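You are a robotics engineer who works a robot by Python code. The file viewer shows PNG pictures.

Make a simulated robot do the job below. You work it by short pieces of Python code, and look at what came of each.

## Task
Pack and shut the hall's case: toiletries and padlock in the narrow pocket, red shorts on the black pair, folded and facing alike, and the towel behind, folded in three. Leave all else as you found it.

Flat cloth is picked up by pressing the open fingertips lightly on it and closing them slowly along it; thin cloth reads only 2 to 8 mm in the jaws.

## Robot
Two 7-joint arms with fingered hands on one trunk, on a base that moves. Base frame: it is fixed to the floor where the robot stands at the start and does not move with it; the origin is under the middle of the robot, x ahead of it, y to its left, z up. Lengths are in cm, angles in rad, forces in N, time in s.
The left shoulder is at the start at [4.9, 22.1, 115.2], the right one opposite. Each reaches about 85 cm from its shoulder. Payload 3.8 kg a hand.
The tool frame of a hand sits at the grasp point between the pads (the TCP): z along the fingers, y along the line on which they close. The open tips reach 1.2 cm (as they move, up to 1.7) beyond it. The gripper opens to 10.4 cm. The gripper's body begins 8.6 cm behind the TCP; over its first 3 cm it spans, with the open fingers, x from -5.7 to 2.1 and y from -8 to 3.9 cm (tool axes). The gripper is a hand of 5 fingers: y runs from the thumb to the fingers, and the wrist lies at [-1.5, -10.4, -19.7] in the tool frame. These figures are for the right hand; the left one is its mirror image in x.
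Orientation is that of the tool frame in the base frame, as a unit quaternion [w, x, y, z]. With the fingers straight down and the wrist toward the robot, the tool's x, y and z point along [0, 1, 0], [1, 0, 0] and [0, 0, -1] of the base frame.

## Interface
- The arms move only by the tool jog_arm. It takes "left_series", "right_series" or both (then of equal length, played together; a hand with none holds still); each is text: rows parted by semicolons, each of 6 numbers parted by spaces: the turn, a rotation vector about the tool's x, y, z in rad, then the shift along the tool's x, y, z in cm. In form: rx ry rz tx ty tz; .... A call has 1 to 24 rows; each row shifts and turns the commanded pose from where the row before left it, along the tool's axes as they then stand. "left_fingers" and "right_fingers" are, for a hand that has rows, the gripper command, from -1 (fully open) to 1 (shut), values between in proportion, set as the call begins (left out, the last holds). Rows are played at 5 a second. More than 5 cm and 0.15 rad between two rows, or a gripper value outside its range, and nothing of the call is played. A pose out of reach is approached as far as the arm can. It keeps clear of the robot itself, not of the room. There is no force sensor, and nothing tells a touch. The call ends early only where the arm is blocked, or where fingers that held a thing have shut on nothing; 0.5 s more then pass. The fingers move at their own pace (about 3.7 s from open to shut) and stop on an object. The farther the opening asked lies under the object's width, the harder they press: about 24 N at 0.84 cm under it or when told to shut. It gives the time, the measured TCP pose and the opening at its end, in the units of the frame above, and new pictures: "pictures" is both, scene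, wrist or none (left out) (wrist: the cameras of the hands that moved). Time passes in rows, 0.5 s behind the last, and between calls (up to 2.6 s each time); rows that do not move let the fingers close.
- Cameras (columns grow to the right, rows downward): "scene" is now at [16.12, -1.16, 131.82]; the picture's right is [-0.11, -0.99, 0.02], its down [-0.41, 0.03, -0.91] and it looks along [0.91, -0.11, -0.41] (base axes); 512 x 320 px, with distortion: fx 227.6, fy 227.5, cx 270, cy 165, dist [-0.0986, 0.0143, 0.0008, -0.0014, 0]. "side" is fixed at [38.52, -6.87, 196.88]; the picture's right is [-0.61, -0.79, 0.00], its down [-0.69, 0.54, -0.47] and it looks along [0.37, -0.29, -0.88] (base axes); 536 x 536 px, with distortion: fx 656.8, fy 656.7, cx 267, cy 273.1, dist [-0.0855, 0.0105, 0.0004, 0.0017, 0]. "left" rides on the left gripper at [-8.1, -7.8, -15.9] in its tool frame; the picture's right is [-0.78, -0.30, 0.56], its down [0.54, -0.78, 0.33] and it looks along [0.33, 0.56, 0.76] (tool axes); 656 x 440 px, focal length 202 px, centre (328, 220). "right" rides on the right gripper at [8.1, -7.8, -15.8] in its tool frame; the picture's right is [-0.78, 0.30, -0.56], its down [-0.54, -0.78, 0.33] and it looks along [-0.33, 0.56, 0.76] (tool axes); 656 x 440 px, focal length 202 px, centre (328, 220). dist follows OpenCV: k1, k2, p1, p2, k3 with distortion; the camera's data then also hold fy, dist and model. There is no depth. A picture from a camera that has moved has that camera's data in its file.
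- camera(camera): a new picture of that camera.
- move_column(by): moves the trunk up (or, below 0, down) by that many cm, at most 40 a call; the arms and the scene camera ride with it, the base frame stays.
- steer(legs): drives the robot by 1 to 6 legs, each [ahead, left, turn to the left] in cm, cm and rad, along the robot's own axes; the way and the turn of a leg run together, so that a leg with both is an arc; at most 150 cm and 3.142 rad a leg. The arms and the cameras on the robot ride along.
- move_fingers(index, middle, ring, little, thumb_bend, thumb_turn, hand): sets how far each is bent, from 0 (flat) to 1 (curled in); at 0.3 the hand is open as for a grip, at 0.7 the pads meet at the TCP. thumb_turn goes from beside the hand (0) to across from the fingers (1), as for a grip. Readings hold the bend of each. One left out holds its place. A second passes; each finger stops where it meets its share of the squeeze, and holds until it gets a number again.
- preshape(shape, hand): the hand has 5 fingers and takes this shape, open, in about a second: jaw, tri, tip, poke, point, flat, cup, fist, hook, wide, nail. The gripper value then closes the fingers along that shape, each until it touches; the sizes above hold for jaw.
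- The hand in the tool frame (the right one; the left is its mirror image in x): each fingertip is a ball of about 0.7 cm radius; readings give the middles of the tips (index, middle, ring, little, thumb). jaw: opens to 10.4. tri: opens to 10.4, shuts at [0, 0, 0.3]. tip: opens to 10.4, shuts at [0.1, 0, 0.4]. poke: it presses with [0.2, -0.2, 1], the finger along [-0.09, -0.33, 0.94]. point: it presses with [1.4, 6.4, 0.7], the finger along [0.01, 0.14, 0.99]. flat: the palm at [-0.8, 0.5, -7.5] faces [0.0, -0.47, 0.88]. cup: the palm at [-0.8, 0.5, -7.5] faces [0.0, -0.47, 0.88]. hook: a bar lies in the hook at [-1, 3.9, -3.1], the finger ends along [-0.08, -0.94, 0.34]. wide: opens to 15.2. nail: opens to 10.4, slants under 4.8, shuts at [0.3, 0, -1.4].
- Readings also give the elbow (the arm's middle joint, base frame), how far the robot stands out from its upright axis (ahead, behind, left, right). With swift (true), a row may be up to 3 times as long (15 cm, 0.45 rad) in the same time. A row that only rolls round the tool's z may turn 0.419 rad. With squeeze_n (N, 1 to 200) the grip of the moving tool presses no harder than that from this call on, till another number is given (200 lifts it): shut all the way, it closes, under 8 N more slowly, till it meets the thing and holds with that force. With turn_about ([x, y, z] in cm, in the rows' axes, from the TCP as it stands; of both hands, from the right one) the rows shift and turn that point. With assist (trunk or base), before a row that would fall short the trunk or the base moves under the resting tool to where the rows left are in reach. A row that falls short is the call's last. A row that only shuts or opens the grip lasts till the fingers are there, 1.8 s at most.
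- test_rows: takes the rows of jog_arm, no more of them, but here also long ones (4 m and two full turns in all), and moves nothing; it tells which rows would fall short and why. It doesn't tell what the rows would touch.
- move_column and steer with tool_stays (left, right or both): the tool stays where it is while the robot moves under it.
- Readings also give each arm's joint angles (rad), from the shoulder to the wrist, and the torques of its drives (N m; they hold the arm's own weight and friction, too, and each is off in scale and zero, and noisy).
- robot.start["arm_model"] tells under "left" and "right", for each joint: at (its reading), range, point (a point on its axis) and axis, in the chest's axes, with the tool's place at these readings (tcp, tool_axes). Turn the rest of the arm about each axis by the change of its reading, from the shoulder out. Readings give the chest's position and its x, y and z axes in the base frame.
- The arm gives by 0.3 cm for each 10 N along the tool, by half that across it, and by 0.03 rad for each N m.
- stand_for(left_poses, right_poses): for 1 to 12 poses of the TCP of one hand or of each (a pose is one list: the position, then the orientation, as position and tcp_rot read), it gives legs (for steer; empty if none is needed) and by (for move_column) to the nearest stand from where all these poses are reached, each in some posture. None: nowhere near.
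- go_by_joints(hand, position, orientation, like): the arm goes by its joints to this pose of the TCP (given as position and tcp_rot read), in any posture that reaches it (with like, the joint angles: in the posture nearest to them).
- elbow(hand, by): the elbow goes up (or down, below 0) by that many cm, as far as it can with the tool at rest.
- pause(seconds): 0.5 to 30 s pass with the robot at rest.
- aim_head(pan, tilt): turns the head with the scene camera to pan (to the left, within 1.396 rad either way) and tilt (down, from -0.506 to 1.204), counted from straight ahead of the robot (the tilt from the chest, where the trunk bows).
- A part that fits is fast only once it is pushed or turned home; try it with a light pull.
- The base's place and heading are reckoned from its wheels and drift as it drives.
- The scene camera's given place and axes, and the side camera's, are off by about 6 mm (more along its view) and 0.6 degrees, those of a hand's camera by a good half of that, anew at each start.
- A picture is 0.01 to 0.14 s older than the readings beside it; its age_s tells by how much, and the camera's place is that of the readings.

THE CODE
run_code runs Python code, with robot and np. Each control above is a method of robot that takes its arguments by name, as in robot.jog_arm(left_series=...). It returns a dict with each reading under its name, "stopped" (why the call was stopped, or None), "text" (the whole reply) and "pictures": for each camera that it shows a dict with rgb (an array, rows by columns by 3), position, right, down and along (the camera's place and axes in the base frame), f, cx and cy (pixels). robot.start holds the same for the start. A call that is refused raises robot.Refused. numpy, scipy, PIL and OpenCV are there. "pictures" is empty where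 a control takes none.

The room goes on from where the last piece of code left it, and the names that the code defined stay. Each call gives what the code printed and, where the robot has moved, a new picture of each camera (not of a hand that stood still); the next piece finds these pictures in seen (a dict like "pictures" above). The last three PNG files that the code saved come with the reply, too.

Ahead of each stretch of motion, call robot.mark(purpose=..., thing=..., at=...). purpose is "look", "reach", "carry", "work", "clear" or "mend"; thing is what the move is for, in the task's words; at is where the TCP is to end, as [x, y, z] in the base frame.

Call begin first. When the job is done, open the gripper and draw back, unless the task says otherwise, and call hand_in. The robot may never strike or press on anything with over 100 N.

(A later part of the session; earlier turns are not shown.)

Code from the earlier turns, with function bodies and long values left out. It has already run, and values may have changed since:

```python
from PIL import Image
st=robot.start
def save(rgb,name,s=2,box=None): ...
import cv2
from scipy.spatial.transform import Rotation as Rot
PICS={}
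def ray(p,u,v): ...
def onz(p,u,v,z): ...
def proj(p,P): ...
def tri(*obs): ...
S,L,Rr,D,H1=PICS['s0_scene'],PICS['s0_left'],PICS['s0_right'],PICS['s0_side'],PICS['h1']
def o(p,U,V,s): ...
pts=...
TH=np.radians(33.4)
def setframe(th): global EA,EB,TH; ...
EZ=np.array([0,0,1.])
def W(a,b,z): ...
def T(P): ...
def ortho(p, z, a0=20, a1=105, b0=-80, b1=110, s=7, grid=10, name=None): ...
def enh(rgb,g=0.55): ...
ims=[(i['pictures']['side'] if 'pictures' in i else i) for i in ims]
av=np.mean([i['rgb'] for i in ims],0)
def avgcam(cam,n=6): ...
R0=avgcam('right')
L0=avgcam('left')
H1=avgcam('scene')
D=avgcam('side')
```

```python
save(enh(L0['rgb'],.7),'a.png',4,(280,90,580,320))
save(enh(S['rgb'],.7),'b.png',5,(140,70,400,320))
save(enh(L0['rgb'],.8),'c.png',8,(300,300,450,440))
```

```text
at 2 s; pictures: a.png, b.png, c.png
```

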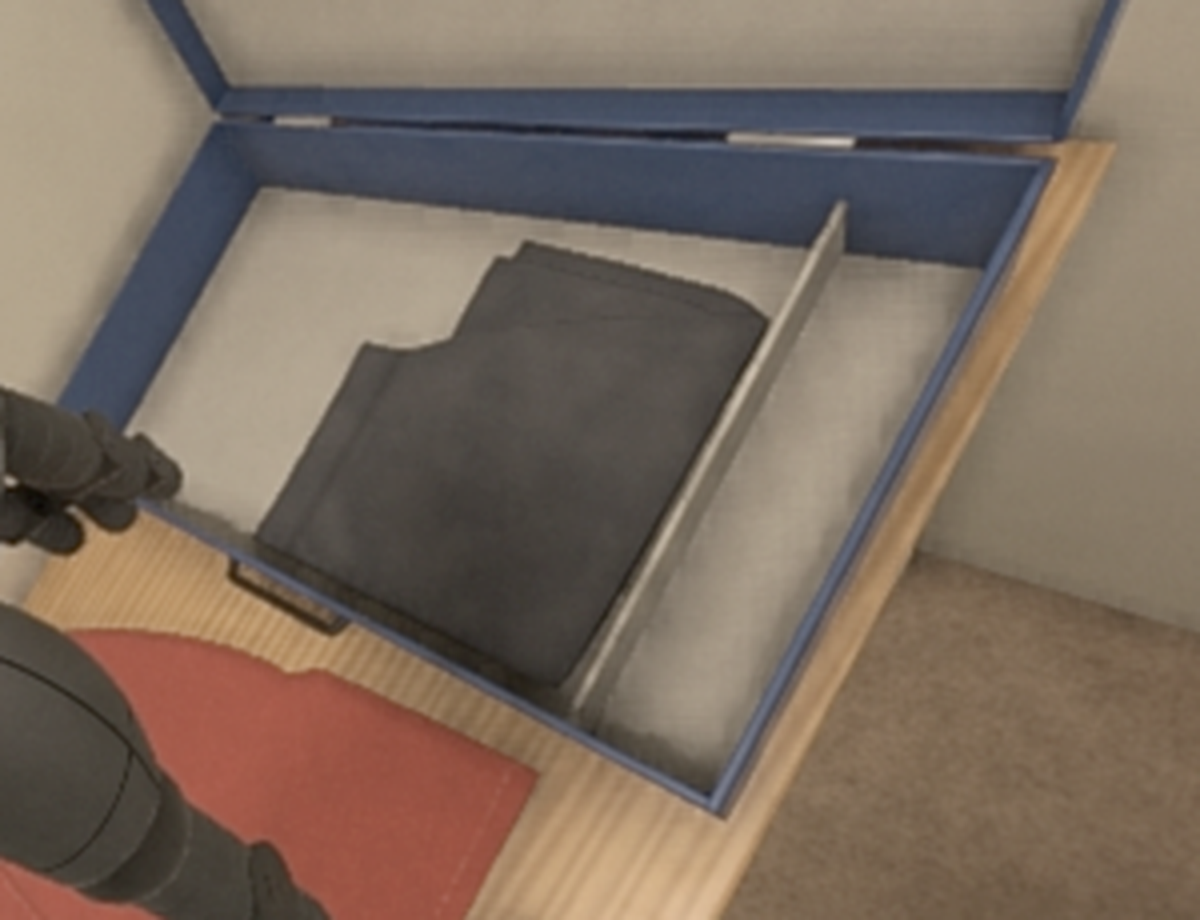

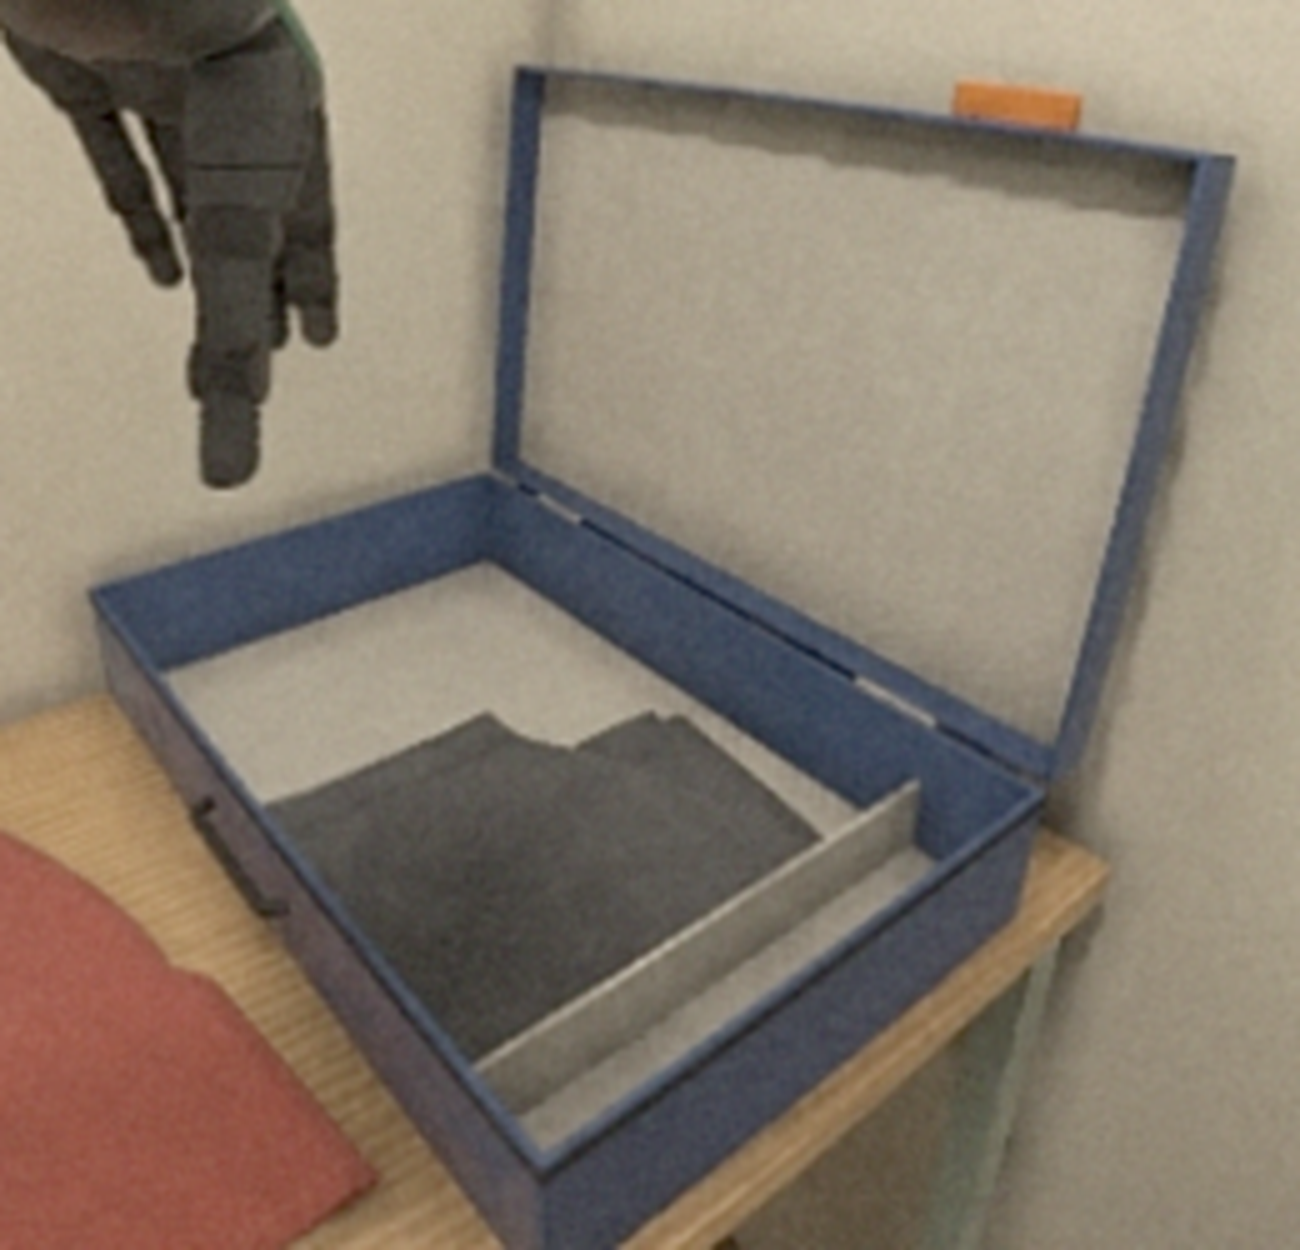

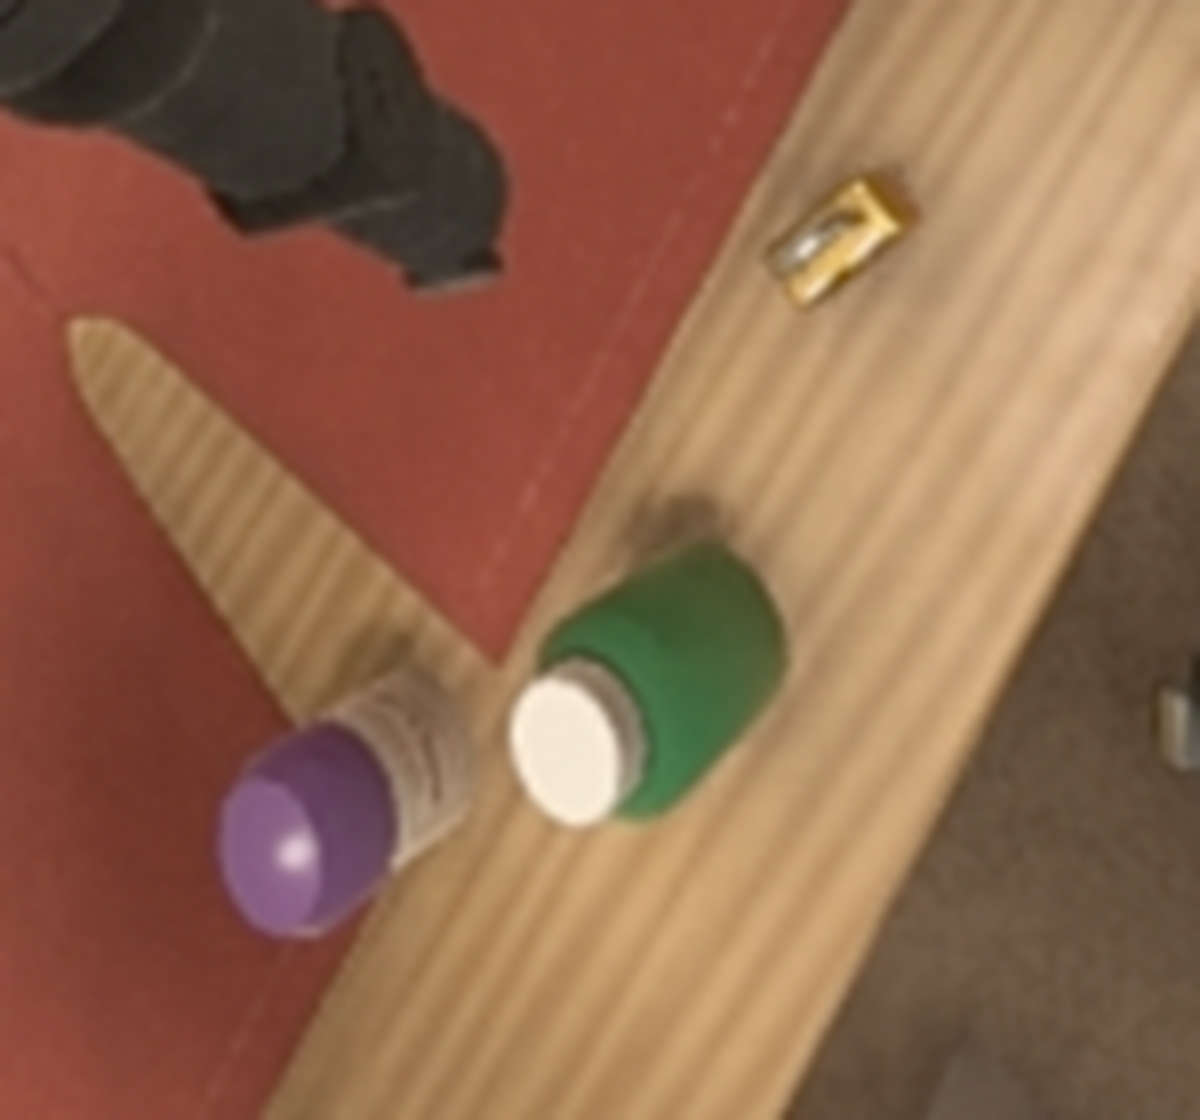

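```python
from scipy.optimize import least_squares
def px(U,V,s,ox=0,oy=0): return ((U+.5)/s-.5+ox,(V+.5)/s-.5+oy)
def corr(p,c):
    q=dict(p);M=np.array([p['right'],p['down'],p['along']],float).T
    u,_,vt=np.linalg.svd(M);M=u@vt
    q['position']=np.array(p['position'],float)+M@c[3:6]
    M=M@Rot.from_rotvec(c[:3]).as_matrix()
    q['right'],q['down'],q['along']=M.T
    return q
def Rq(q): return Rot.from_quat([q[1],q[2],q[3],q[0]]).as_matrix()
dS=lambda U,V:('scene',S,px(U,V,5,140,70))
dL=lambda U,V:('left',L0,px(U,V,4,280,90))
dL8=lambda U,V:('left',L0,px(U,V,8,300,300))
dR=lambda U,V:('right',R0,px(U,V,4,20,0))
dD=lambda U,V:('side',D,px(U,V,4,0,300))
dD1=lambda U,V:('side',D,(U,V))
dH=lambda U,V:('scene',H1,px(U,V,2.5))
dH8=lambda U,V:('scene',H1,px(U,V,8,260,140))
OBS={
'NL':[dS(546,1171),dL(724,817),dR(50,846),dH(1143,594)],
'FL':[dS(89,592),dR(258,3),dH(1049,197)],
'FR':[dS(492,472),dL(215,122),dR(855,260)],
'NR':[dS(1045,792),dL(1055,159),dR(893,866),dD(1148,415)],
'flFR':[dS(486,560),dL(262,186),dR(832,342),dD(22,112)],
'flFL':[dR(310,153)],
'botNL':[dR(153,908),dH(1091,638)],
'botNR':[dS(1019,915),dR(872,905)],
'tabC':[dS(1108,866),dL(1115,143),dD(1230,314),dR(974,913)],
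'divR':[dS(917,780),dL(843,201),dR(866,783),dD(965,398)],
'divL':[dR(147,724),dL(576,708)],
'bwR':[dS(487,711),dL(364,342),dR(656,467),dD(280,505)],
'bwL':[dR(305,372),dD(74,918),dL(254,538)],
'bh1':[dS(654,710),dL(498,257),dR(795,574),dD(510,361)],
'bh2':[dS(679,714),dL(526,240),dR(820,595),dD(553,336)],
'hemR':[dS(380,1181),dL(540,774),dH(1045,532)],
'hemRi':[dL8(498,668),dH8(333,421)],
'crotch':[dL8(78,320),dH8(347,22)],
'cap':[dL8(566,749),dH8(519,361)],
'purp':[dL8(270,852),dH8(220,200)],
'lidback':[dS(1236,157),dR(1284,581),dD1(312,263)],
'lidrim':[dS(1198,156),dR(1222,557),dD1(306,286)],
'hn1':[dS(857,678),dL(729,139),dD(834,311),dR(886,686)],
'hn2':[dS(936,722),dL(855,143),dD(968,354),dR(892,759)],
'hf1':[dS(538,496),dL(275,121),dD(98,65)],
'hf2':[dS(581,520),dL(331,122),dD(216,105)],
}
Pl=np.array(st['left_position']);Ml=Rq(st['left_tcp_rot']);ft=np.array(st['left_fingertips'])
KNOWN=[(Pl+Ml@ft[4],dS(229,465)),(Pl+Ml@ft[0],dS(320,328)),(Pl+Ml@ft[3],dS(166,268))]
names=list(OBS);cams=['scene','left','right','side']
X0=[]
for n in names:
    ob=OBS[n]
    X0.append(tri(*[(p,*uv) for c,p,uv in ob])[0] if len(ob)>1 else onz(ob[0][1],*ob[0][2],81.5))
def resid(x):
    C={c:x[6*i:6*i+6] for i,c in enumerate(cams)};th=x[24];X=dict(zip(names,x[25:].reshape(-1,3)));r=[]
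    for n in names:
        for c,p,uv in OBS[n]: r+=list((proj(corr(p,C[c]),X[n])[0]-uv)/(.5 if c!='side' else .8))
    for P,(c,p,uv) in KNOWN: r+=list((proj(corr(p,C[c]),P)[0]-uv)/2.)
    for c in cams:
        k=1 if c in('scene','side') else .7
        r+=list(C[c][:3]/(np.radians(.45)*k))+list(C[c][3:]/(.45*k))
    ea=np.array([np.cos(th),np.sin(th),0]);eb=np.array([-np.sin(th),np.cos(th),0])
    def eq(e,*ns,s=.08):
        for n in ns[1:]: r.append((X[n]-X[ns[0]])@e/s)
    eq(EZ,'NL','FL','FR','NR');eq(ea,'NL','NR','botNL','botNR',s=.15);eq(ea,'FL','FR');eq(eb,'NL','FL','botNL',s=.15);eq(eb,'NR','FR','botNR',s=.15)
    eq(EZ,'botNL','botNR','tabC','hemR','hemRi','crotch',s=.2);eq(EZ,'flFR','flFL');eq(ea,'flFR','flFL');eq(EZ,'divR','divL');eq(ea,'divR','divL');eq(EZ,'hn1','hn2','hf1','hf2');eq(eb,'hn1','hn2','hf1','hf2')
    return np.array(r)
sol=least_squares(resid,np.r_[np.zeros(24),TH,np.ravel(X0)],loss='soft_l1')
x=sol.x;CORR={c:x[6*i:6*i+6] for i,c in enumerate(cams)}
setframe(x[24]);print('theta',np.degrees(TH),'rms',np.sqrt(np.mean(resid(x)**2)))
for c in cams: print(c,np.degrees(CORR[c][:3]),CORR[c][3:])
X=dict(zip(names,x[25:].reshape(-1,3)))
for n in names: print(n,T(X[n]),[np.round(np.linalg.norm(proj(corr(p,CORR[c]),X[n])[0]-uv),1) for c,p,uv in OBS[n]])
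for P,(c,p,uv) in KNOWN: print(proj(corr(p,CORR[c]),P)[0]-uv)
```

```text
theta 34.098807750462036 rms 0.9393997983349022
scene [-0.41  0.09 -0.19] [-0.61  0.14 -1.44]
left [ 0.01  0.21 -0.11] [ 0.19 -0.03 -0.05]
right [ 0.46 -0.18 -0.28] [ 0.21 -0.11 -0.78]
side [ 0.01 -0.14 -0.27] [-0.27  0.03  0.08]
NL [ 35.34 -24.28  89.52] [np.float64(0.7), np.float64(0.8), np.float64(0.2), np.float64(1.4)]
FL [ 93.15 -24.4   89.53] [np.float64(0.4), np.float64(0.2), np.float64(0.4)]
FR [ 93.14 -59.65  89.51] [np.float64(0.8), np.float64(0.2), np.float64(0.1)]
NR [ 35.46 -59.61  89.53] [np.float64(0.5), np.float64(0.0), np.float64(0.5), np.float64(0.5)]
flFR [ 92.71 -59.1   80.76] [np.float64(0.7), np.float64(0.2), np.float64(0.2), np.float64(0.2)]
flFL [ 92.7  -24.85  80.74] [np.float64(0.3)]
botNL [ 35.45 -24.41  80.26] [np.float64(0.1), np.float64(0.4)]
botNR [ 35.37 -59.73  80.24] [np.float64(0.5), np.float64(1.1)]
tabC [ 33.96 -67.98  80.2 ] [np.float64(0.8), np.float64(0.1), np.float64(1.1), np.float64(2.8)]
divR [ 43.42 -58.77  86.18] [np.float64(0.3), np.float64(0.5), np.float64(0.4), np.float64(0.6)]
divL [ 43.38 -25.07  86.19] [np.float64(0.5), np.float64(3.5)]
bwR [ 71.79 -45.53  81.48] [np.float64(0.8), np.float64(0.2), np.float64(0.1), np.float64(0.6)]
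bwL [ 72.44 -26.58  81.17] [np.float64(0.0), np.float64(0.3), np.float64(0.2)]
bh1 [ 64.62 -55.2   81.17] [np.float64(0.3), np.float64(0.3), np.float64(0.0), np.float64(0.1)]
bh2 [ 63.4  -57.1   80.67] [np.float64(0.6), np.float64(0.2), np.float64(0.1), np.float64(0.2)]
hemR [ 45.03 -21.36  80.36] [np.float64(0.2), np.float64(0.2), np.float64(0.7)]
hemRi [45.11  6.67 80.22] [np.float64(0.1), np.float64(0.2)]
crotch [63.76  9.89 80.13] [np.float64(0.4), np.float64(0.6)]
cap [40.53  0.89 91.17] [np.float64(0.3), np.float64(0.3)]
purp [46.06 10.27 89.02] [np.float64(0.1), np.float64(0.1)]
lidback [ 35.55 -67.18 124.8 ] [np.float64(0.2), np.float64(0.3), np.float64(0.4)]
lidrim [ 35.42 -63.69 125.15] [np.float64(2.3), np.float64(0.1), np.float64(0.7)]
hn1 [ 49.6  -59.66  90.01] [np.float64(0.3), np.float64(0.2), np.float64(0.7), np.float64(0.3)]
hn2 [ 43.48 -59.67  90.02] [np.float64(0.6), np.float64(0.1), np.float64(0.8), np.float64(0.3)]
hf1 [ 85.33 -59.67  90.01] [np.float64(0.1), np.float64(0.2), np.float64(0.4)]
hf2 [ 79.24 -59.68  90.02] [np.float64(0.1), np.float64(0.1), np.float64(0.2)]
[-2.09 -1.5 ]
[-1.46  0.71]
[-0.83  0.56]
at 2 s; pictures: none, as the robot has not moved
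```

```python
def C(p,cam): return corr(p,CORR[cam])
def tr(*ob): 
    X_,e=tri(*[(C(p,c),*uv) for c,p,uv in ob]);return T(X_),e,X_
def oz(ob,z): c,p,uv=ob;return T(onz(C(p,c),*uv,z))
print('lid inner near',tr(dD(1151,335),dL(1068,94),dR(942,820)))
print('lid inner far',tr(dL(231,88),dR(896,268),dS(521,460)))
print('lid rim low near',tr(dD(1155,398),dL(1062,139),dR(900,862),dS(1047,781)))
print('tab corners',tr(dS(1083,94),dR(1259,385),dD1(247.5,245)),tr(dS(955,82),dR(1226,245),dD1(189,229)))
L2=lambda U,V:('left',L0,px(U,V,2));R2=lambda U,V:('right',R0,px(U,V,2))
print('wall right floor',oz(L2(1030,460),0),oz(L2(1310,540),0),oz(R2(453,520),0),oz(R2(467,870),0),oz(dD1(300,467),0),oz(dD1(520,533),0))
print('back wall floor',oz(dH(1128,682),0),oz(dH(1135,790),0))
print('table back',oz(dH(620,217),80.2),oz(dH(1020,251),80.2),oz(dR(0,30),80.2),oz(dR(220,108),80.2))
print('table front',oz(dH(620,557),80.2),oz(dH(1270,682),80.2),oz(dL8(1200,300),80.2),oz(dL8(780,1115),80.2))
print('knee',tr(L2(1175,780),R2(125,730)))
for z in (10,20,30): print('base',z,[W(*oz(L2(*q),z)) for q in [(905,770),(925,740),(1000,705),(1110,688),(1200,715)]],[W(*oz(R2(*q),z)) for q in [(250,720),(215,665),(130,630),(20,605)]])
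save(enh(L0['rgb'],.6),'a.png',4,(430,320,656,440));save(enh(R0['rgb'],.6),'b.png',4,(0,280,200,440))
```

```text
lid inner near (array([ 36.55, -61.53,  92.88]), [0.46, 1.05, 1.14], array([ 64.76, -30.46,  92.88]))
lid inner far (array([ 92.94, -62.96,  90.09]), [0.12, 0.32, 0.27], array([112.26,  -0.03,  90.09]))
lid rim low near (array([ 35.48, -59.91,  90.4 ]), [0.19, 0.1, 0.17, 0.1], array([ 62.97, -29.71,  90.4 ]))
tab corners (array([ 43.66, -66.08, 126.91]), [0.17, 0.2, 0.07], array([ 73.2 , -30.24, 126.91])) (array([ 51.61, -66.01, 126.83]), [0.27, 0.2, 0.15], array([ 79.74, -25.73, 126.83]))
wall right floor [ 32.27 -68.52   0.  ] [-10.07 -69.13   0.  ] [ 38.35 -69.19   0.  ] [-53.31 -69.27   0.  ] [ 31.94 -69.23   0.  ] [-33.63 -70.44  -0.  ]
back wall floor [ 66.05 -70.74   0.  ] [ 44.73 -69.35   0.  ]
table back [94.23 40.59 80.2 ] [ 94.01 -23.54  80.2 ] [ 94.04 -11.24  80.2 ] [ 94.37 -20.29  80.2 ]
table front [33.54 17.19 80.2 ] [ 34.7  -38.69  80.2 ] [ 34.04 -14.98  80.2 ] [34.1   9.28 80.2 ]
knee (array([  5.01, -18.28,  44.15]), [0.01, 0.01], array([ 14.4 , -12.33,  44.15]))
base 10 [array([15.29, 25.88, 10.  ]), array([19.32, 18.65, 10.  ]), array([21.46,  1.05, 10.  ]), array([ 19.23, -17.77,  10.  ]), array([ 12.33, -26.41,  10.  ])] [array([ 12.8 , -23.41,  10.  ]), array([ 19.68, -11.15,  10.  ]), array([20.83,  5.12, 10.  ]), array([19.33, 21.17, 10.  ])]
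base 20 [array([17.26, 23.75, 20.  ]), array([20.97, 17.09, 20.  ]), array([22.94,  0.88, 20.  ]), array([ 20.88, -16.45,  20.  ]), array([ 14.52, -24.41,  20.  ])] [array([ 14.66, -23.88,  20.  ]), array([ 21.03, -12.53,  20.  ]), array([22.1 ,  2.54, 20.  ]), array([20.71, 17.4 , 20.  ])]
base 30 [array([19.22, 21.62, 30.  ]), array([22.61, 15.54, 30.  ]), array([24.42,  0.71, 30.  ]), array([ 22.53, -15.13,  30.  ]), array([ 16.72, -22.41,  30.  ])] [array([ 16.52, -24.35,  30.  ]), array([ 22.38, -13.91,  30.  ]), array([23.36, -0.04, 30.  ]), array([22.08, 13.63, 30.  ])]
at 2 s; pictures: a.png, b.png
```

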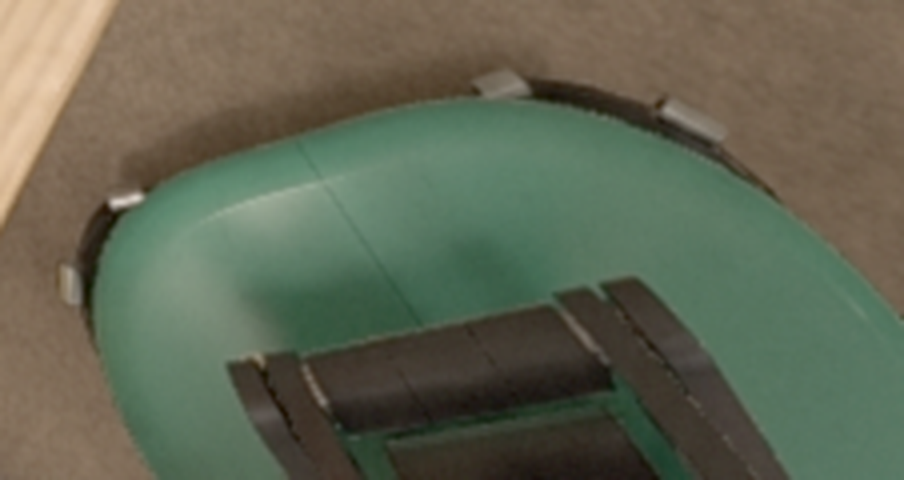

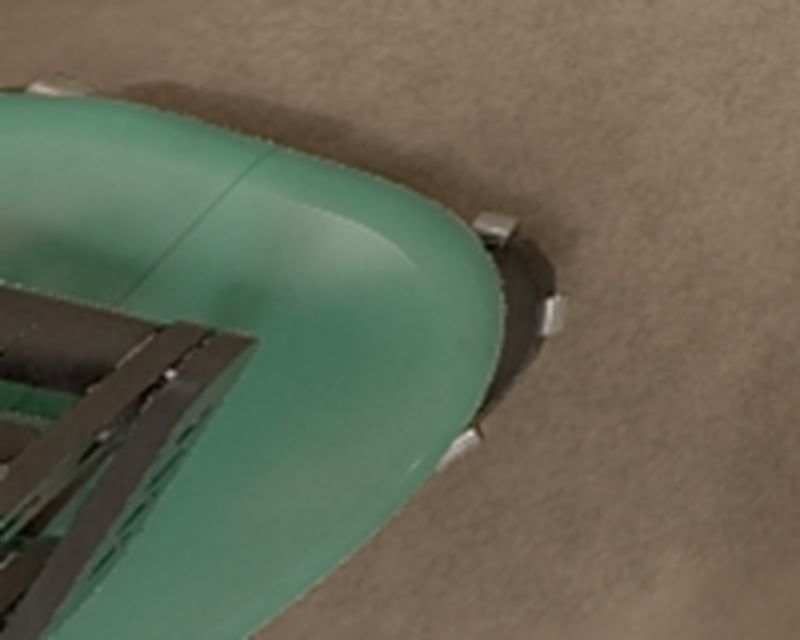

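```python
AM=st['arm_model']
def chest(r): return np.array(r['chest position'],float),np.array(r['chest axes'],float).T
def fk_chest(h,q):
    m=AM[h];R_=np.eye(3);t=np.zeros(3);pts=[];axs=[]
    for i in range(7):
        ax=np.array(m['axis'][i]);ax=ax/np.linalg.norm(ax);p=np.array(m['point'][i])
        pts.append(R_@p+t);axs.append(R_@ax)
        Ri=Rot.from_rotvec(ax*(q[i]-m['at'][i])).as_matrix()
        t=R_@(p-Ri@p)+t;R_=R_@Ri
    return R_@np.array(m['tcp'])+t,R_@np.array(m['tool_axes']).T,np.array(pts),np.array(axs)
def fk(h,q,ch):
    p,M,pts,axs=fk_chest(h,q);c,A=ch
    return A@p+c,A@M,pts@A.T+c,axs@A.T
print(fk('left',st['left_joint angles'],chest(st))[:3])
def quat(M):
    q=Rot.from_matrix(M).as_quat();return [float(q[3]),float(q[0]),float(q[1]),float(q[2])]
def ori(yaw=0,pitch=0,roll=0):
    # table frame: fingers down, wrist to robot; yaw left, pitch: fingers tip forward (+y tool), roll: fingers tip toward +x tool (left)
    M0=np.c_[EB,EA,-EZ]
    return Rot.from_rotvec(EZ*np.radians(yaw)).as_matrix()@M0@Rot.from_rotvec([-np.radians(pitch),0,0]).as_matrix()@Rot.from_rotvec([0,np.radians(roll),0]).as_matrix()
print(T(ori(0,20,0).T),T(ori(0,0,20).T))
def pose(a,b,z,M): return [float(v) for v in W(a,b,z)]+quat(M)
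for nm,lp,rp in [('small',None,[pose(40.5,1,89,ori()),pose(46,10,87,ori()),pose(42,-11,82,ori()),pose(39.5,-40,90,ori())]),
                 ('far1',None,[pose(89,26,81,ori())]),
                 ('fold',[pose(49,36,81,ori()),pose(49,-15,81,ori())],[pose(88,26,81,ori()),pose(88,-6,81,ori())]),
                 ('fold2',[pose(88,26,81,ori()),pose(88,-6,81,ori())],[pose(49,36,81,ori()),pose(49,-15,81,ori())]),
                 ('towelin',[pose(83,-31,83,ori())],[pose(83,-52,83,ori())])]:
    kw={}
    if lp: kw['left_poses']=lp
    if rp: kw['right_poses']=rp
    try: print(nm,robot.stand_for(**kw)['text'])
    except Exception as e: print(nm,e)
```

```text
(array([ 47.97,   7.34, 120.81]), array([[-0.  ,  1.  , -0.01],
       [ 1.  ,  0.  ,  0.  ],
       [ 0.  , -0.01, -1.  ]]), array([[  4.89,  15.21, 115.19],
       [  4.89,  22.11, 115.19],
       [ 11.03,  27.31, 118.68],
       [ 26.6 ,  37.08, 128.08],
       [ 31.7 ,  28.83, 133.05],
       [ 37.68,   8.72, 140.62],
       [ 40.95,   8.75, 136.2 ]]))
[[ 0.    1.    0.  ]
 [ 0.94  0.    0.34]
 [ 0.34  0.   -0.94]] [[-0.    0.94  0.34]
 [ 1.   -0.    0.  ]
 [-0.    0.34 -0.94]]
small legs: [[0.0, 7.5, 0.0]]
by: 0.0
far1 legs: [[7.5, 7.5, 0.0], [0.0, 0.0, 1.571]]
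by: -20.0
fold legs: None
by: None
fold2 legs: None
by: None
towelin legs: [[30.0, -15.0, 0.0], [0.0, 0.0, 0.524]]
by: -10.0
at 2 s; pictures: scene, side
```

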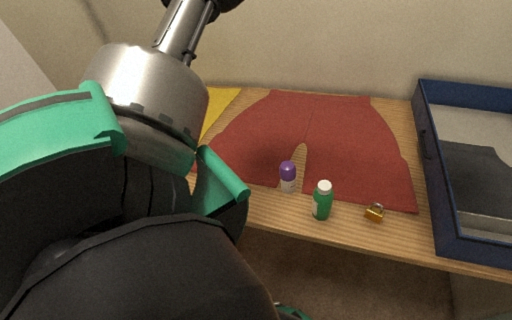

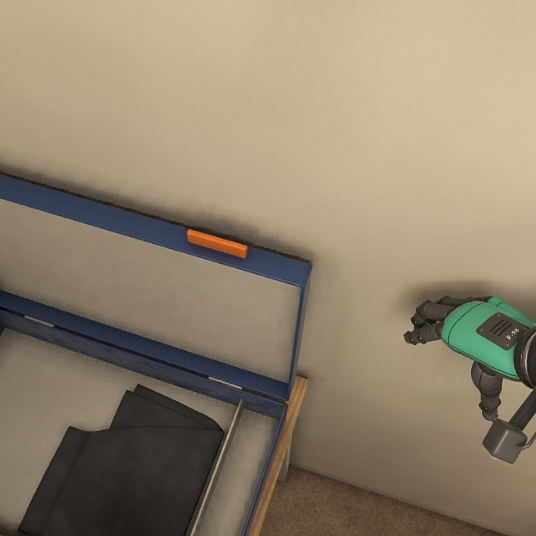

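```python
def draw(p,polys,name,s,box,col=(0,255,255),g=1):
    im=Image.fromarray(enh(p['rgb'],g)).crop(box);im=np.array(im.resize((int(im.width*s),int(im.height*s)),Image.LANCZOS))
    for P in polys:
        uv=(proj(p,P)-np.array(box[:2])+.5)*s-.5
        if len(uv)==1: cv2.circle(im,tuple(int(round(v)) for v in uv[0]),3,col,1)
        else: cv2.polylines(im,[np.round(uv*16).astype('int32')],False,col,1,cv2.LINE_AA,4)
    if name: Image.fromarray(im).save(name)
    return im
def circ(a,b,z,r): return np.array([W(a+r*np.cos(t),b+r*np.sin(t),z) for t in np.linspace(0,2*np.pi,40)])
def rect(a,b,z,w,d,ang):
    c,s=np.cos(np.radians(ang)),np.sin(np.radians(ang))
    return np.array([W(a+c*i*d/2-s*j*w/2,b+s*i*d/2+c*j*w/2,z) for i,j in[(1,1),(1,-1),(-1,-1),(-1,1),(1,1)]])
print('lock top front-left',tr(dL8(803,306),dH8(850,551)),'front-right',tr(dL8(903,228),dH8(985,618)))
print('shackle',tr(dL8(812,245),dH8(935,505)))
for q in [(803,306),(903,228),(862,178),(768,256)]: print(oz(dL8(*q),83))
for q in [(830,606),(955,670)]: print(oz(dH8(*q),80.2))
ZT=80.2
polys=[circ(40.5,.9,91.2,1.45),circ(40.5,.9,89.4,1.45),circ(40.5,.9,88,2.2),circ(40.5,.9,80.2,2.2),circ(46.06,10.27,89,1.5),circ(46.06,10.27,87,1.95),circ(46.06,10.27,84.8,1.95),circ(46.06,10.27,80.2,1.85)]
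draw(C(H1,'scene'),polys,'a.png',8,(260,140,410,240));draw(C(L0,'left'),polys,'b.png',8,(300,300,450,440))
robot.mark(purpose='reach',thing='padlock',at=[float(v) for v in W(42,-10.7,82.5)])
r=robot.preshape(shape='tri',hand='left');print(r['left_fingertips'],r['left_bend'],r['left_grip_width'])
```

```text
lock top front-left (array([41.82, -8.93, 83.25]), [0.03, 0.03], array([39.63, 16.05, 83.25])) front-right (array([ 40.44, -12.52,  83.4 ]), [0.05, 0.05], array([40.5 , 12.31, 83.4 ]))
shackle (array([ 42.08, -10.84,  85.53]), [0.27, 0.27], array([40.93, 14.61, 85.53]))
[41.84 -8.88 83.  ]
[ 40.53 -12.4   83.  ]
[ 42.01 -12.87  83.  ]
[43.23 -9.4  83.  ]
[41.81 -8.99 80.2 ]
[ 40.49 -12.57  80.2 ]
[[-0.86, 5.81, 0.28], [0.87, 5.86, 0.45], [2.45, -0.61, -5.0], [3.65, -0.92, -5.5], [0.03, -5.82, 0.15]] [0.31, 0.3, 0.92, 0.92, 0.3, 0.97] 10.2
at 3 s; pictures: scene, side, a.png, b.png
```

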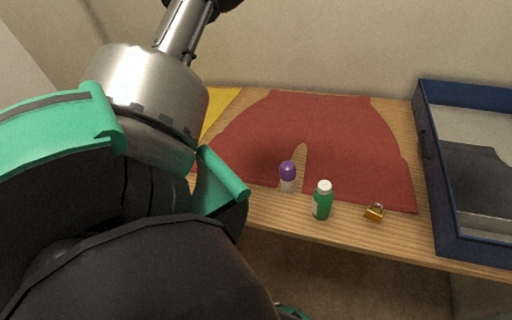

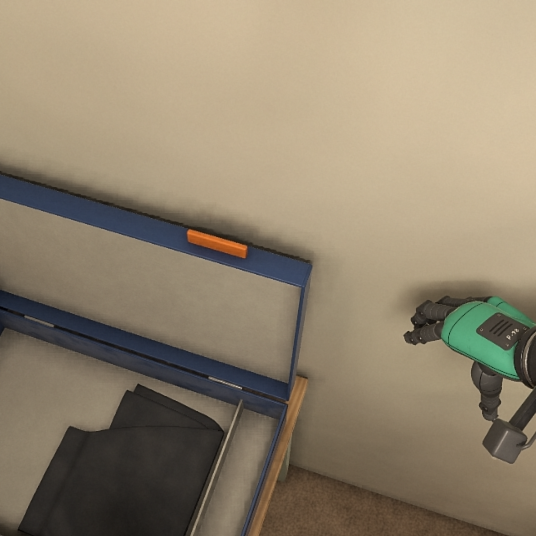

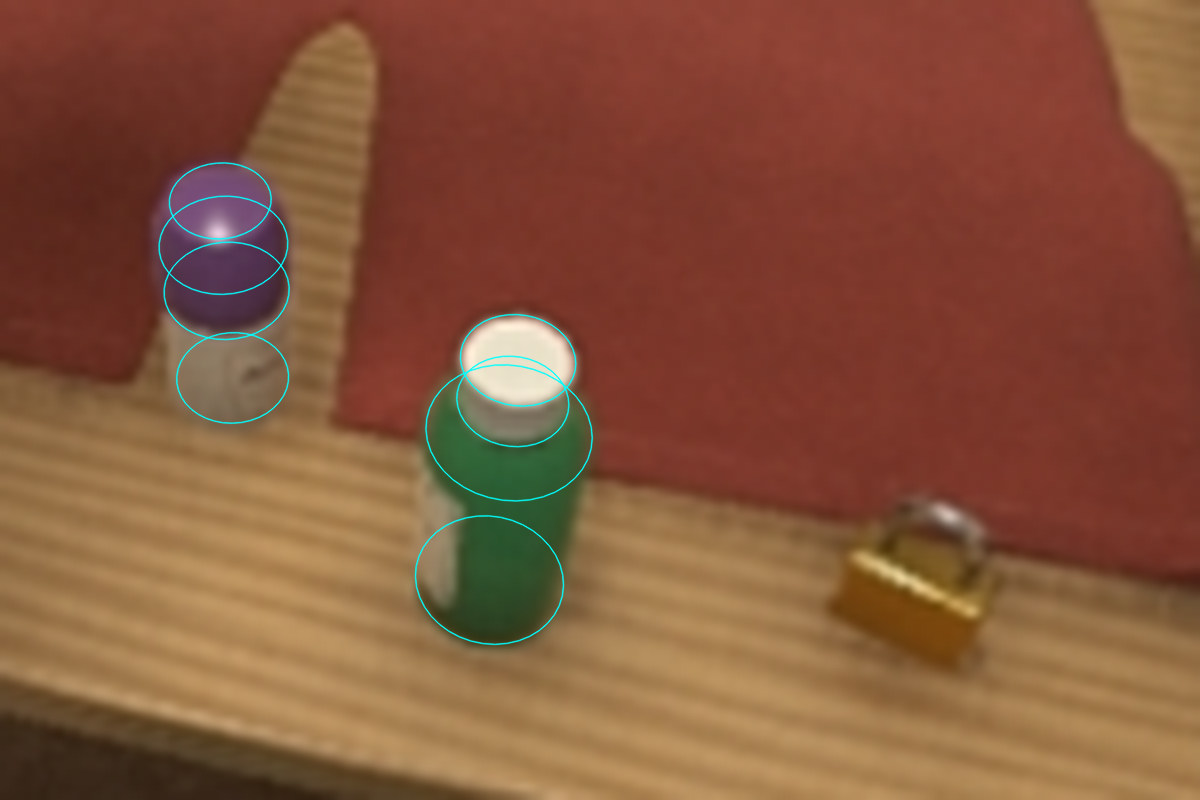

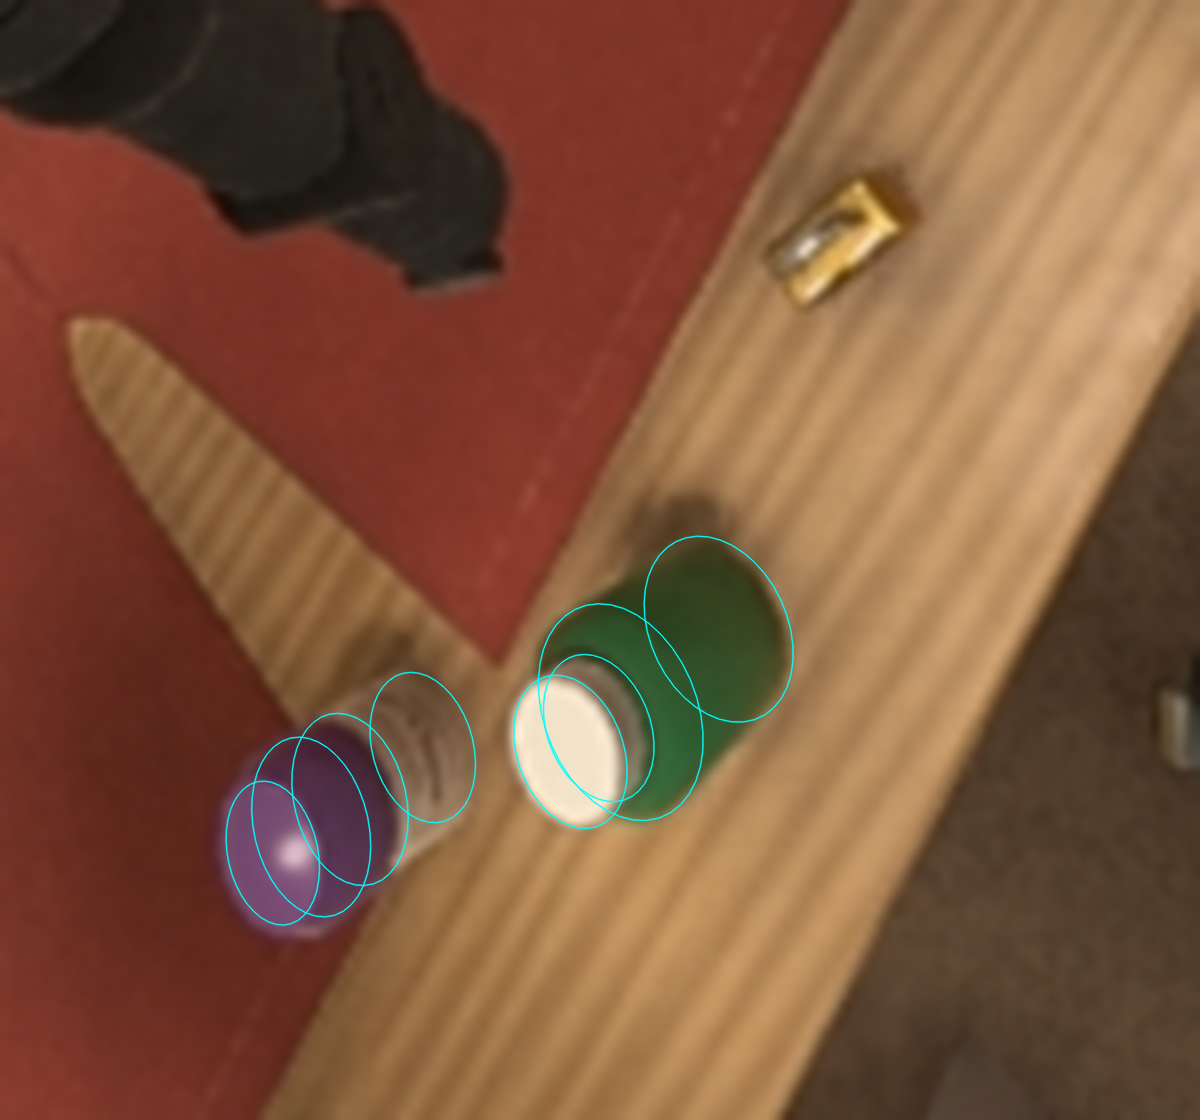

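```python
from scipy.spatial.transform import Slerp
from scipy.interpolate import PchipInterpolator
LAST=r
CMD={h:(np.array(r[h+'_position'],float),Rq(r[h+'_tcp_rot'])) for h in('left','right')}
def meas(h,r=None):
    r=r or LAST;return np.array(r[h+'_position'],float),Rq(r[h+'_tcp_rot'])
def dense(start,wps,blend=3.,n=600):
    # polyline with rounded corners; returns samples of (pos, rot) by an even parameter
    Ps=[start[0]]+[np.array(w[0],float) for w in wps];Ms=[start[1]]+[w[1] for w in wps]
    Rs=Rot.from_matrix(np.array(Ms))
    L=[max(np.linalg.norm(Ps[i+1]-Ps[i]),(Rs[i].inv()*Rs[i+1]).magnitude()*33.3,1e-3) for i in range(len(wps))]
    s=np.r_[0,np.cumsum(L)];u=np.linspace(0,s[-1],n)
    P=np.c_[[np.interp(u,s,np.array(Ps)[:,k]) for k in range(3)]].T
    Q=Slerp(s,Rs)(np.clip(u,0,s[-1])).as_quat()
    for i in range(1,n):
        if Q[i]@Q[i-1]<0:Q[i]*=-1
    k=int(min(blend/(s[-1]/n),n//2-1))
    if k>1 and len(wps)>1:
        def sm(A):
            E=np.r_[2*A[0]-A[k:0:-1],A,2*A[-1]-A[-2:-k-2:-1]]
            return np.array([np.convolve(E[:,j],np.ones(2*k+1)/(2*k+1),'valid') for j in range(A.shape[1])]).T
        P,Q=sm(P),sm(Q)
    return P,Rot.from_quat(Q),s[-1]
def profile(n,e0=.22,e1=.28):
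    t=(np.arange(n)+.5)/n;v=np.minimum(1,np.minimum(.3+.7*t/e0,.22+.78*(1-t)/e1));return np.cumsum(v)/v.sum()
def sample(d,fr):
    P,R_,_=d;u=np.linspace(0,1,len(P));fr=np.clip(fr,0,1)
    return [(np.array([np.interp(f,u,P[:,k]) for k in range(3)]),m) for f,m in zip(fr,Slerp(u,R_)(fr).as_matrix())]
def torows(start,poses):
    p,M=start;rows=[]
    for q,N in poses:
        rows.append(np.r_[Rot.from_matrix(M.T@N).as_rotvec(),M.T@(q-p)]);p,M=q,N
    return np.array(rows)
def ser(rows): return '; '.join(' '.join('%.4f'%v for v in r_) for r_ in rows)
def plan(wl=None,wr=None,step=4.,n=None,blend=3.,start=None):
    start=start or CMD
    ds={h:dense(start[h],w,blend) for h,w in(('left',wl),('right',wr)) if w}
    n=n or 2
    while True:
        out={h:sample(d,profile(n)) for h,d in ds.items()}
        rows={h:torows(start[h],out[h]) for h in out}
        if all(np.linalg.norm(x[:,3:],axis=1).max()<=min(step,4.95) and np.linalg.norm(x[:,:3],axis=1).max()<=min(.148,max(.05,step*.04)) for x in rows.values()): return out
        n+=1
def G(w): return float(np.clip(1-2*w/10.4,-1,1))
def ang(M):
    m=np.c_[EB,EA,-EZ];x=T(M.T)  # rows: tool axes in table frame
    return np.round(x,2).tolist()
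def show(r,hs=('left','right')):
    print('t',r['clock'],'stopped',r['stopped'])
    for h in hs:
        p,M=meas(h,r)
        print(' ',h,'tcp',T(p),'err',T(p-CMD[h][0]),round(float(Rot.from_matrix(M.T@CMD[h][1]).magnitude()),3),'w',r[h+'_grip_width'],'elbow',T(r[h+'_elbow']),'q',np.array(r[h+'_joint angles']),'tq',np.array(r[h+'_joint torques']))
def play(out,gl=None,gr=None,hold=0,pictures='none',**kw):
    global LAST
    n=len(next(iter(out.values())))
    out={h:v+[v[-1]]*hold for h,v in out.items()};n+=hold
    k=int(np.ceil(n/24));cuts=np.round(np.linspace(0,n,k+1)).astype(int)
    for i in range(k):
        a={h+'_series':ser(torows(CMD[h],v[cuts[i]:cuts[i+1]])) for h,v in out.items()}
        if i==0:
            if gl is not None:a['left_fingers']=gl
            if gr is not None:a['right_fingers']=gr
        if i==k-1 and pictures!='none': a['pictures']=pictures
        r=robot.jog_arm(**a,**kw);LAST=r
        for h,v in out.items(): CMD[h]=v[cuts[i+1]-1]
        if r['stopped']: 
            show(r,list(out));print(r['text'][:600])
            for h in out: CMD[h]=meas(h,r)
            return r
    show(r,list(out));return r
def go(wl=None,wr=None,gl=None,gr=None,step=4.,n=None,blend=3.,hold=0,pictures='none',**kw):
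    return play(plan(wl,wr,step,n,blend),gl,gr,hold,pictures,**kw)
def grip(gl=None,gr=None,rows=1,**kw):
    return play({h:[CMD[h]]*rows for h,g in(('left',gl),('right',gr)) if g is not None},gl,gr,**kw)
def test(wl=None,wr=None):
    a={h+'_series':ser(torows(CMD[h],[(np.array(p,float),M) for p,M in w])) for h,w in(('left',wl),('right',wr)) if w}
    try: print(robot.test_rows(**a)['text'])
    except Exception as e: print('refused',e)
def mark(purpose,thing,P): robot.mark(purpose=purpose,thing=thing,at=[round(float(v),1) for v in P])
Mp=ori(-21);Mk=ori(-80)
test([(W(41.9,-10.95,92),Mp),(W(41.9,-10.95,82.5),Mp),(W(41.9,-10.95,96),Mp),(W(39.3,-52,96),Mk),(W(39.3,-52,83),Mk),(W(39.3,-52,96),Mk),(W(40.5,.9,98),ori(-50)),(W(40.5,.9,87),ori(-50))])
test([(W(41.9,-10.95,96),Mp),(W(46,10.4,98),ori(-60)),(W(46,10.4,86),ori(-60))])
```

```text
left hand would fall short: row 5, 7, 8 (row 5: joint 2 at its end (1 is at the shoulder); short by 1.1 cm and 0.0 rad; the last pose is in reach with the trunk moved by 10.0 cm; with assist the robot looks for a place from which the rows are in reach)
left fingertips at the last pose, as now bent (base frame): [[38.4, 21.1, 86.7], [38.9, 22.7, 86.6], [33.1, 26.1, 92.0], [33.1, 27.2, 92.5], [27.3, 25.1, 86.8]]
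left hand would fall short: row 2, 3 (row 2: joint 4 at its end (1 is at the shoulder); short by 19.3 cm and 0.593 rad; another posture of the arm reaches the last pose; with assist the robot looks for a place from which the rows are in reach)
left fingertips at the last pose, as now bent (base frame): [[37.1, 31.2, 85.7], [37.9, 32.7, 85.6], [32.8, 37.0, 91.0], [33.0, 38.1, 91.5], [26.9, 37.0, 85.8]]
at 3 s; pictures: scene, side
```

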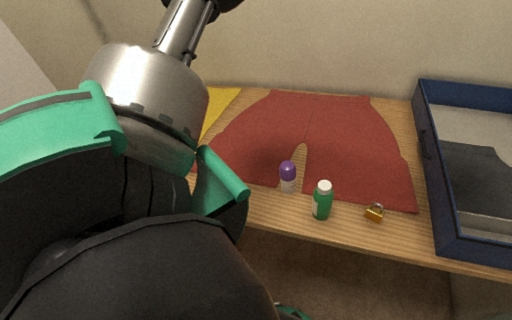

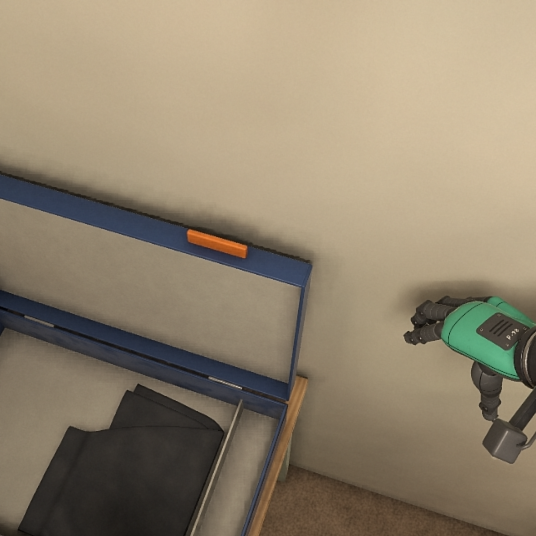

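```python
for h in('left','right'):
    p,M,pts_,axs=fk_chest(h,np.zeros(7));print(h,p,'\n',M,'\n',np.c_[pts_,axs])
```

```text
left [  0.48  20.6  -84.01] 
 [[-0.   0.8 -0.6]
 [ 1.   0.  -0. ]
 [-0.  -0.6 -0.8]] 
 [[  3.97  15.22   0.02   0.    -1.     0.  ]
 [  3.97  22.12   0.02   1.     0.     0.  ]
 [  3.97  22.12  -8.75  -0.     0.     1.  ]
 [  6.94  22.12 -29.18  -0.    -1.     0.  ]
 [  3.99  22.11 -39.67  -0.     0.     1.  ]
 [  4.    22.11 -61.97   0.    -1.     0.  ]
 [  4.    22.11 -67.47  -0.     0.     1.  ]]
right [  0.47 -20.63 -84.02] 
 [[-0.   0.8 -0.6]
 [ 1.  -0.  -0. ]
 [-0.  -0.6 -0.8]] 
 [[  3.97 -15.2    0.02   0.    -1.     0.  ]
 [  3.97 -22.1    0.02  -1.     0.    -0.  ]
 [  3.98 -22.1   -8.75   0.    -0.    -1.  ]
 [  6.94 -22.11 -29.19   0.    -1.     0.  ]
 [  3.99 -22.11 -39.69   0.    -0.    -1.  ]
 [  4.   -22.12 -61.99   0.    -1.     0.  ]
 [  4.   -22.13 -67.49   0.    -0.    -1.  ]]
at 3 s; pictures: none, as the robot has not moved
```

```python
RNG=np.array(AM['left']['range'])
Z0={h:fk_chest(h,np.zeros(7)) for h in('left','right')}
PSI=np.radians(np.arange(-180,180,4.))
def Ry(a): c,s=np.cos(a),np.sin(a);return np.array([[c,0,s],[0,1,0],[-s,0,c]])
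_e=np.array([2.97,0,-29.2]);_f=np.array([-2.95,0,-32.8])
_q4=np.linspace(0.19,2.513,400);_d=np.array([np.linalg.norm(_e+Ry(-q)@_f) for q in _q4])
def wrap(a): return (a+np.pi)%(2*np.pi)-np.pi
def ik_all(h,P,M,ch):
    """all swivels: q (n,7), margin (n), elbow (n,3), wrist; None if too far or near"""
    c,A=ch;sg=1 if h=='left' else -1
    p=A.T@(P-c);N=A.T@M;p0,M0,pt0,_=Z0[h]
    R7=N@M0.T;w=p+R7@(pt0[5]-p0);sh=pt0[1];v=w-sh;d=np.linalg.norm(v)
    if d>_d[0] or d<_d[-1]: return None
    q4=np.interp(d,_d[::-1],_q4[::-1]);w0=_e+Ry(-q4)@_f
    u0=w0/np.linalg.norm(w0);n0=np.array([0,1.,0]);B0=np.c_[u0,n0,np.cross(u0,n0)]
    u=v/d;n=np.cross([0,0,1.],u);n=n/np.linalg.norm(n);t=np.cross(u,n)
    nn=np.cos(PSI)[:,None]*n+np.sin(PSI)[:,None]*t
    B=np.stack([np.tile(u,(len(PSI),1)),nn,np.cross(u,nn)],-1);Rs=B@B0.T
    x=np.arcsin(np.clip(-Rs[:,1,2],-1,1));y=np.arctan2(Rs[:,0,2],Rs[:,2,2]);z=np.arctan2(Rs[:,1,0],Rs[:,1,1])
    Rw=np.transpose(Rs@Ry(-q4),(0,2,1))@R7
    be=np.arccos(np.clip(Rw[:,2,2],-1,1));al=np.arctan2(Rw[:,1,2],Rw[:,0,2]);ga=np.arctan2(Rw[:,2,1],-Rw[:,2,0])
    Q=[]
    for (y_,x_,z_) in((y,x,z),(y+np.pi,np.pi-x,z+np.pi)):
        for (a_,b_,g_) in((al,be,ga),(al+np.pi,-be,ga+np.pi)):
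            Q.append(np.c_[wrap(-y_-.9)+.9,wrap(sg*x_-1)+1,wrap(sg*z_),np.full(len(x),q4),wrap(sg*a_),-b_,wrap(sg*g_)])
    Q=np.array(Q);mg=np.minimum(Q-RNG[:,0],RNG[:,1]-Q).min(-1)
    el=(sh+Rs@_e)@A.T+c
    return Q,mg,el,A@w+c
def ik(h,P,M,ch,br=0,f=None):
    s=ik_all(h,P,M,ch)
    if s is None: return -1,None,None
    Q,mg,el,w=s;m=mg[br].copy()
    if f is not None: m=np.where(f(T(el)),m,-.99)
    i=m.argmax();return m[i],Q[br,i],T(el[i])
for h in('left','right'):
    Q,mg,el,w=ik_all(h,*meas(h),chest(LAST));e=np.abs(Q-np.array(LAST[h+'_joint angles'])).max(-1);i=np.unravel_index(e.argmin(),e.shape);print(h,i,e.min(),Q[i],el[i[1]],mg[i],mg[i[0]].max())
def mkchest(a,b,yaw,z=115.71,x=.95,pitch=.136):
    Rz=Rot.from_rotvec(EZ*(TH+np.radians(yaw))).as_matrix()
    return W(a,b,z)+Rz@np.array([x,0,0]),Rz@Ry(pitch)
def chk(h,poses,ch):
    for (a,b,z,*o_) in poses:
        m,q,e=ik(h,W(a,b,z),ori(*o_),ch);print((a,b,z,*o_),round(m,2),q,e)
ch=chest(LAST)
chk('left',[(41.9,-11,82.5,-21),(41.9,-11,96,-21),(39.3,-52,96,-80),(39.3,-52,83,-80),(39.3,-44,88,-80),(40.5,.9,87,-50),(40.5,.9,99,-50),(40.5,.9,87,-90),(40.5,.9,99,-90),(46,10.4,86,-60),(46,10.4,99,-60),(46,10.4,86,-90),(46,10.4,99,-90)],ch)
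```

```text
left (np.int64(0), np.int64(70)) 0.015150876646814027 [ 2.23  0.64 -1.42  1.79  1.5  -1.68  1.14] [ 26.43  37.12 128.29] 0.3283254907124755 0.4824502153363366
right (np.int64(0), np.int64(28)) 0.0628420643861145 [ 2.7   1.18 -1.79  1.54  1.7  -1.69  0.35] [ 12.95 -48.01 126.4 ] 0.26702082015445283 0.2718401310655276
(41.9, -11, 82.5, -21) 0.17 [-0.08 -0.18 -0.25  2.34 -0.45 -1.52  0.24] [10.18 12.49 86.68]
(41.9, -11, 96, -21) 0.07 [ 1.03  0.88 -0.9   2.45  0.69 -1.91  1.37] [ 42.37  23.28 103.83]
(39.3, -52, 96, -80) 0.09 [ 1.72 -0.31 -1.59  0.54  1.56 -0.93  0.07] [ 32.09  -9.25 115.59]
(39.3, -52, 83, -80) -1 None None
(39.3, -44, 88, -80) 0.5 [ 1.53  0.1  -1.55  1.21  1.18 -0.9   0.39] [ 40.38  -0.64 110.17]
(40.5, 0.9, 87, -50) -1 None None
(40.5, 0.9, 99, -50) -1 None None
(40.5, 0.9, 87, -90) 0.08 [-0.04  0.2   0.38  2.43  0.94 -1.9  -0.77] [18.37 22.68 86.78]
(40.5, 0.9, 99, -90) 0.04 [ 0.22  0.64  0.38  2.47  1.4  -1.92 -0.28] [30.61 28.   92.69]
(46, 10.4, 86, -60) 0.1 [ 2.77  0.32  2.46  2.42 -1.38 -0.7  -2.89] [ 35.27  16.22 137.7 ]
(46, 10.4, 99, -60) 0.05 [ 2.9  -0.25  2.24  2.47 -1.73 -1.07 -2.3 ] [ 23.93   4.65 141.39]
(46, 10.4, 86, -90) 0.29 [-0.27  0.57  0.64  2.22  1.35 -1.67 -0.89] [20.26 33.88 92.57]
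(46, 10.4, 99, -90) 0.24 [-0.22  0.91  0.83  2.27  1.71 -1.72 -0.59] [27.03 37.91 99.37]
at 3 s; pictures: none, as the robot has not moved
```

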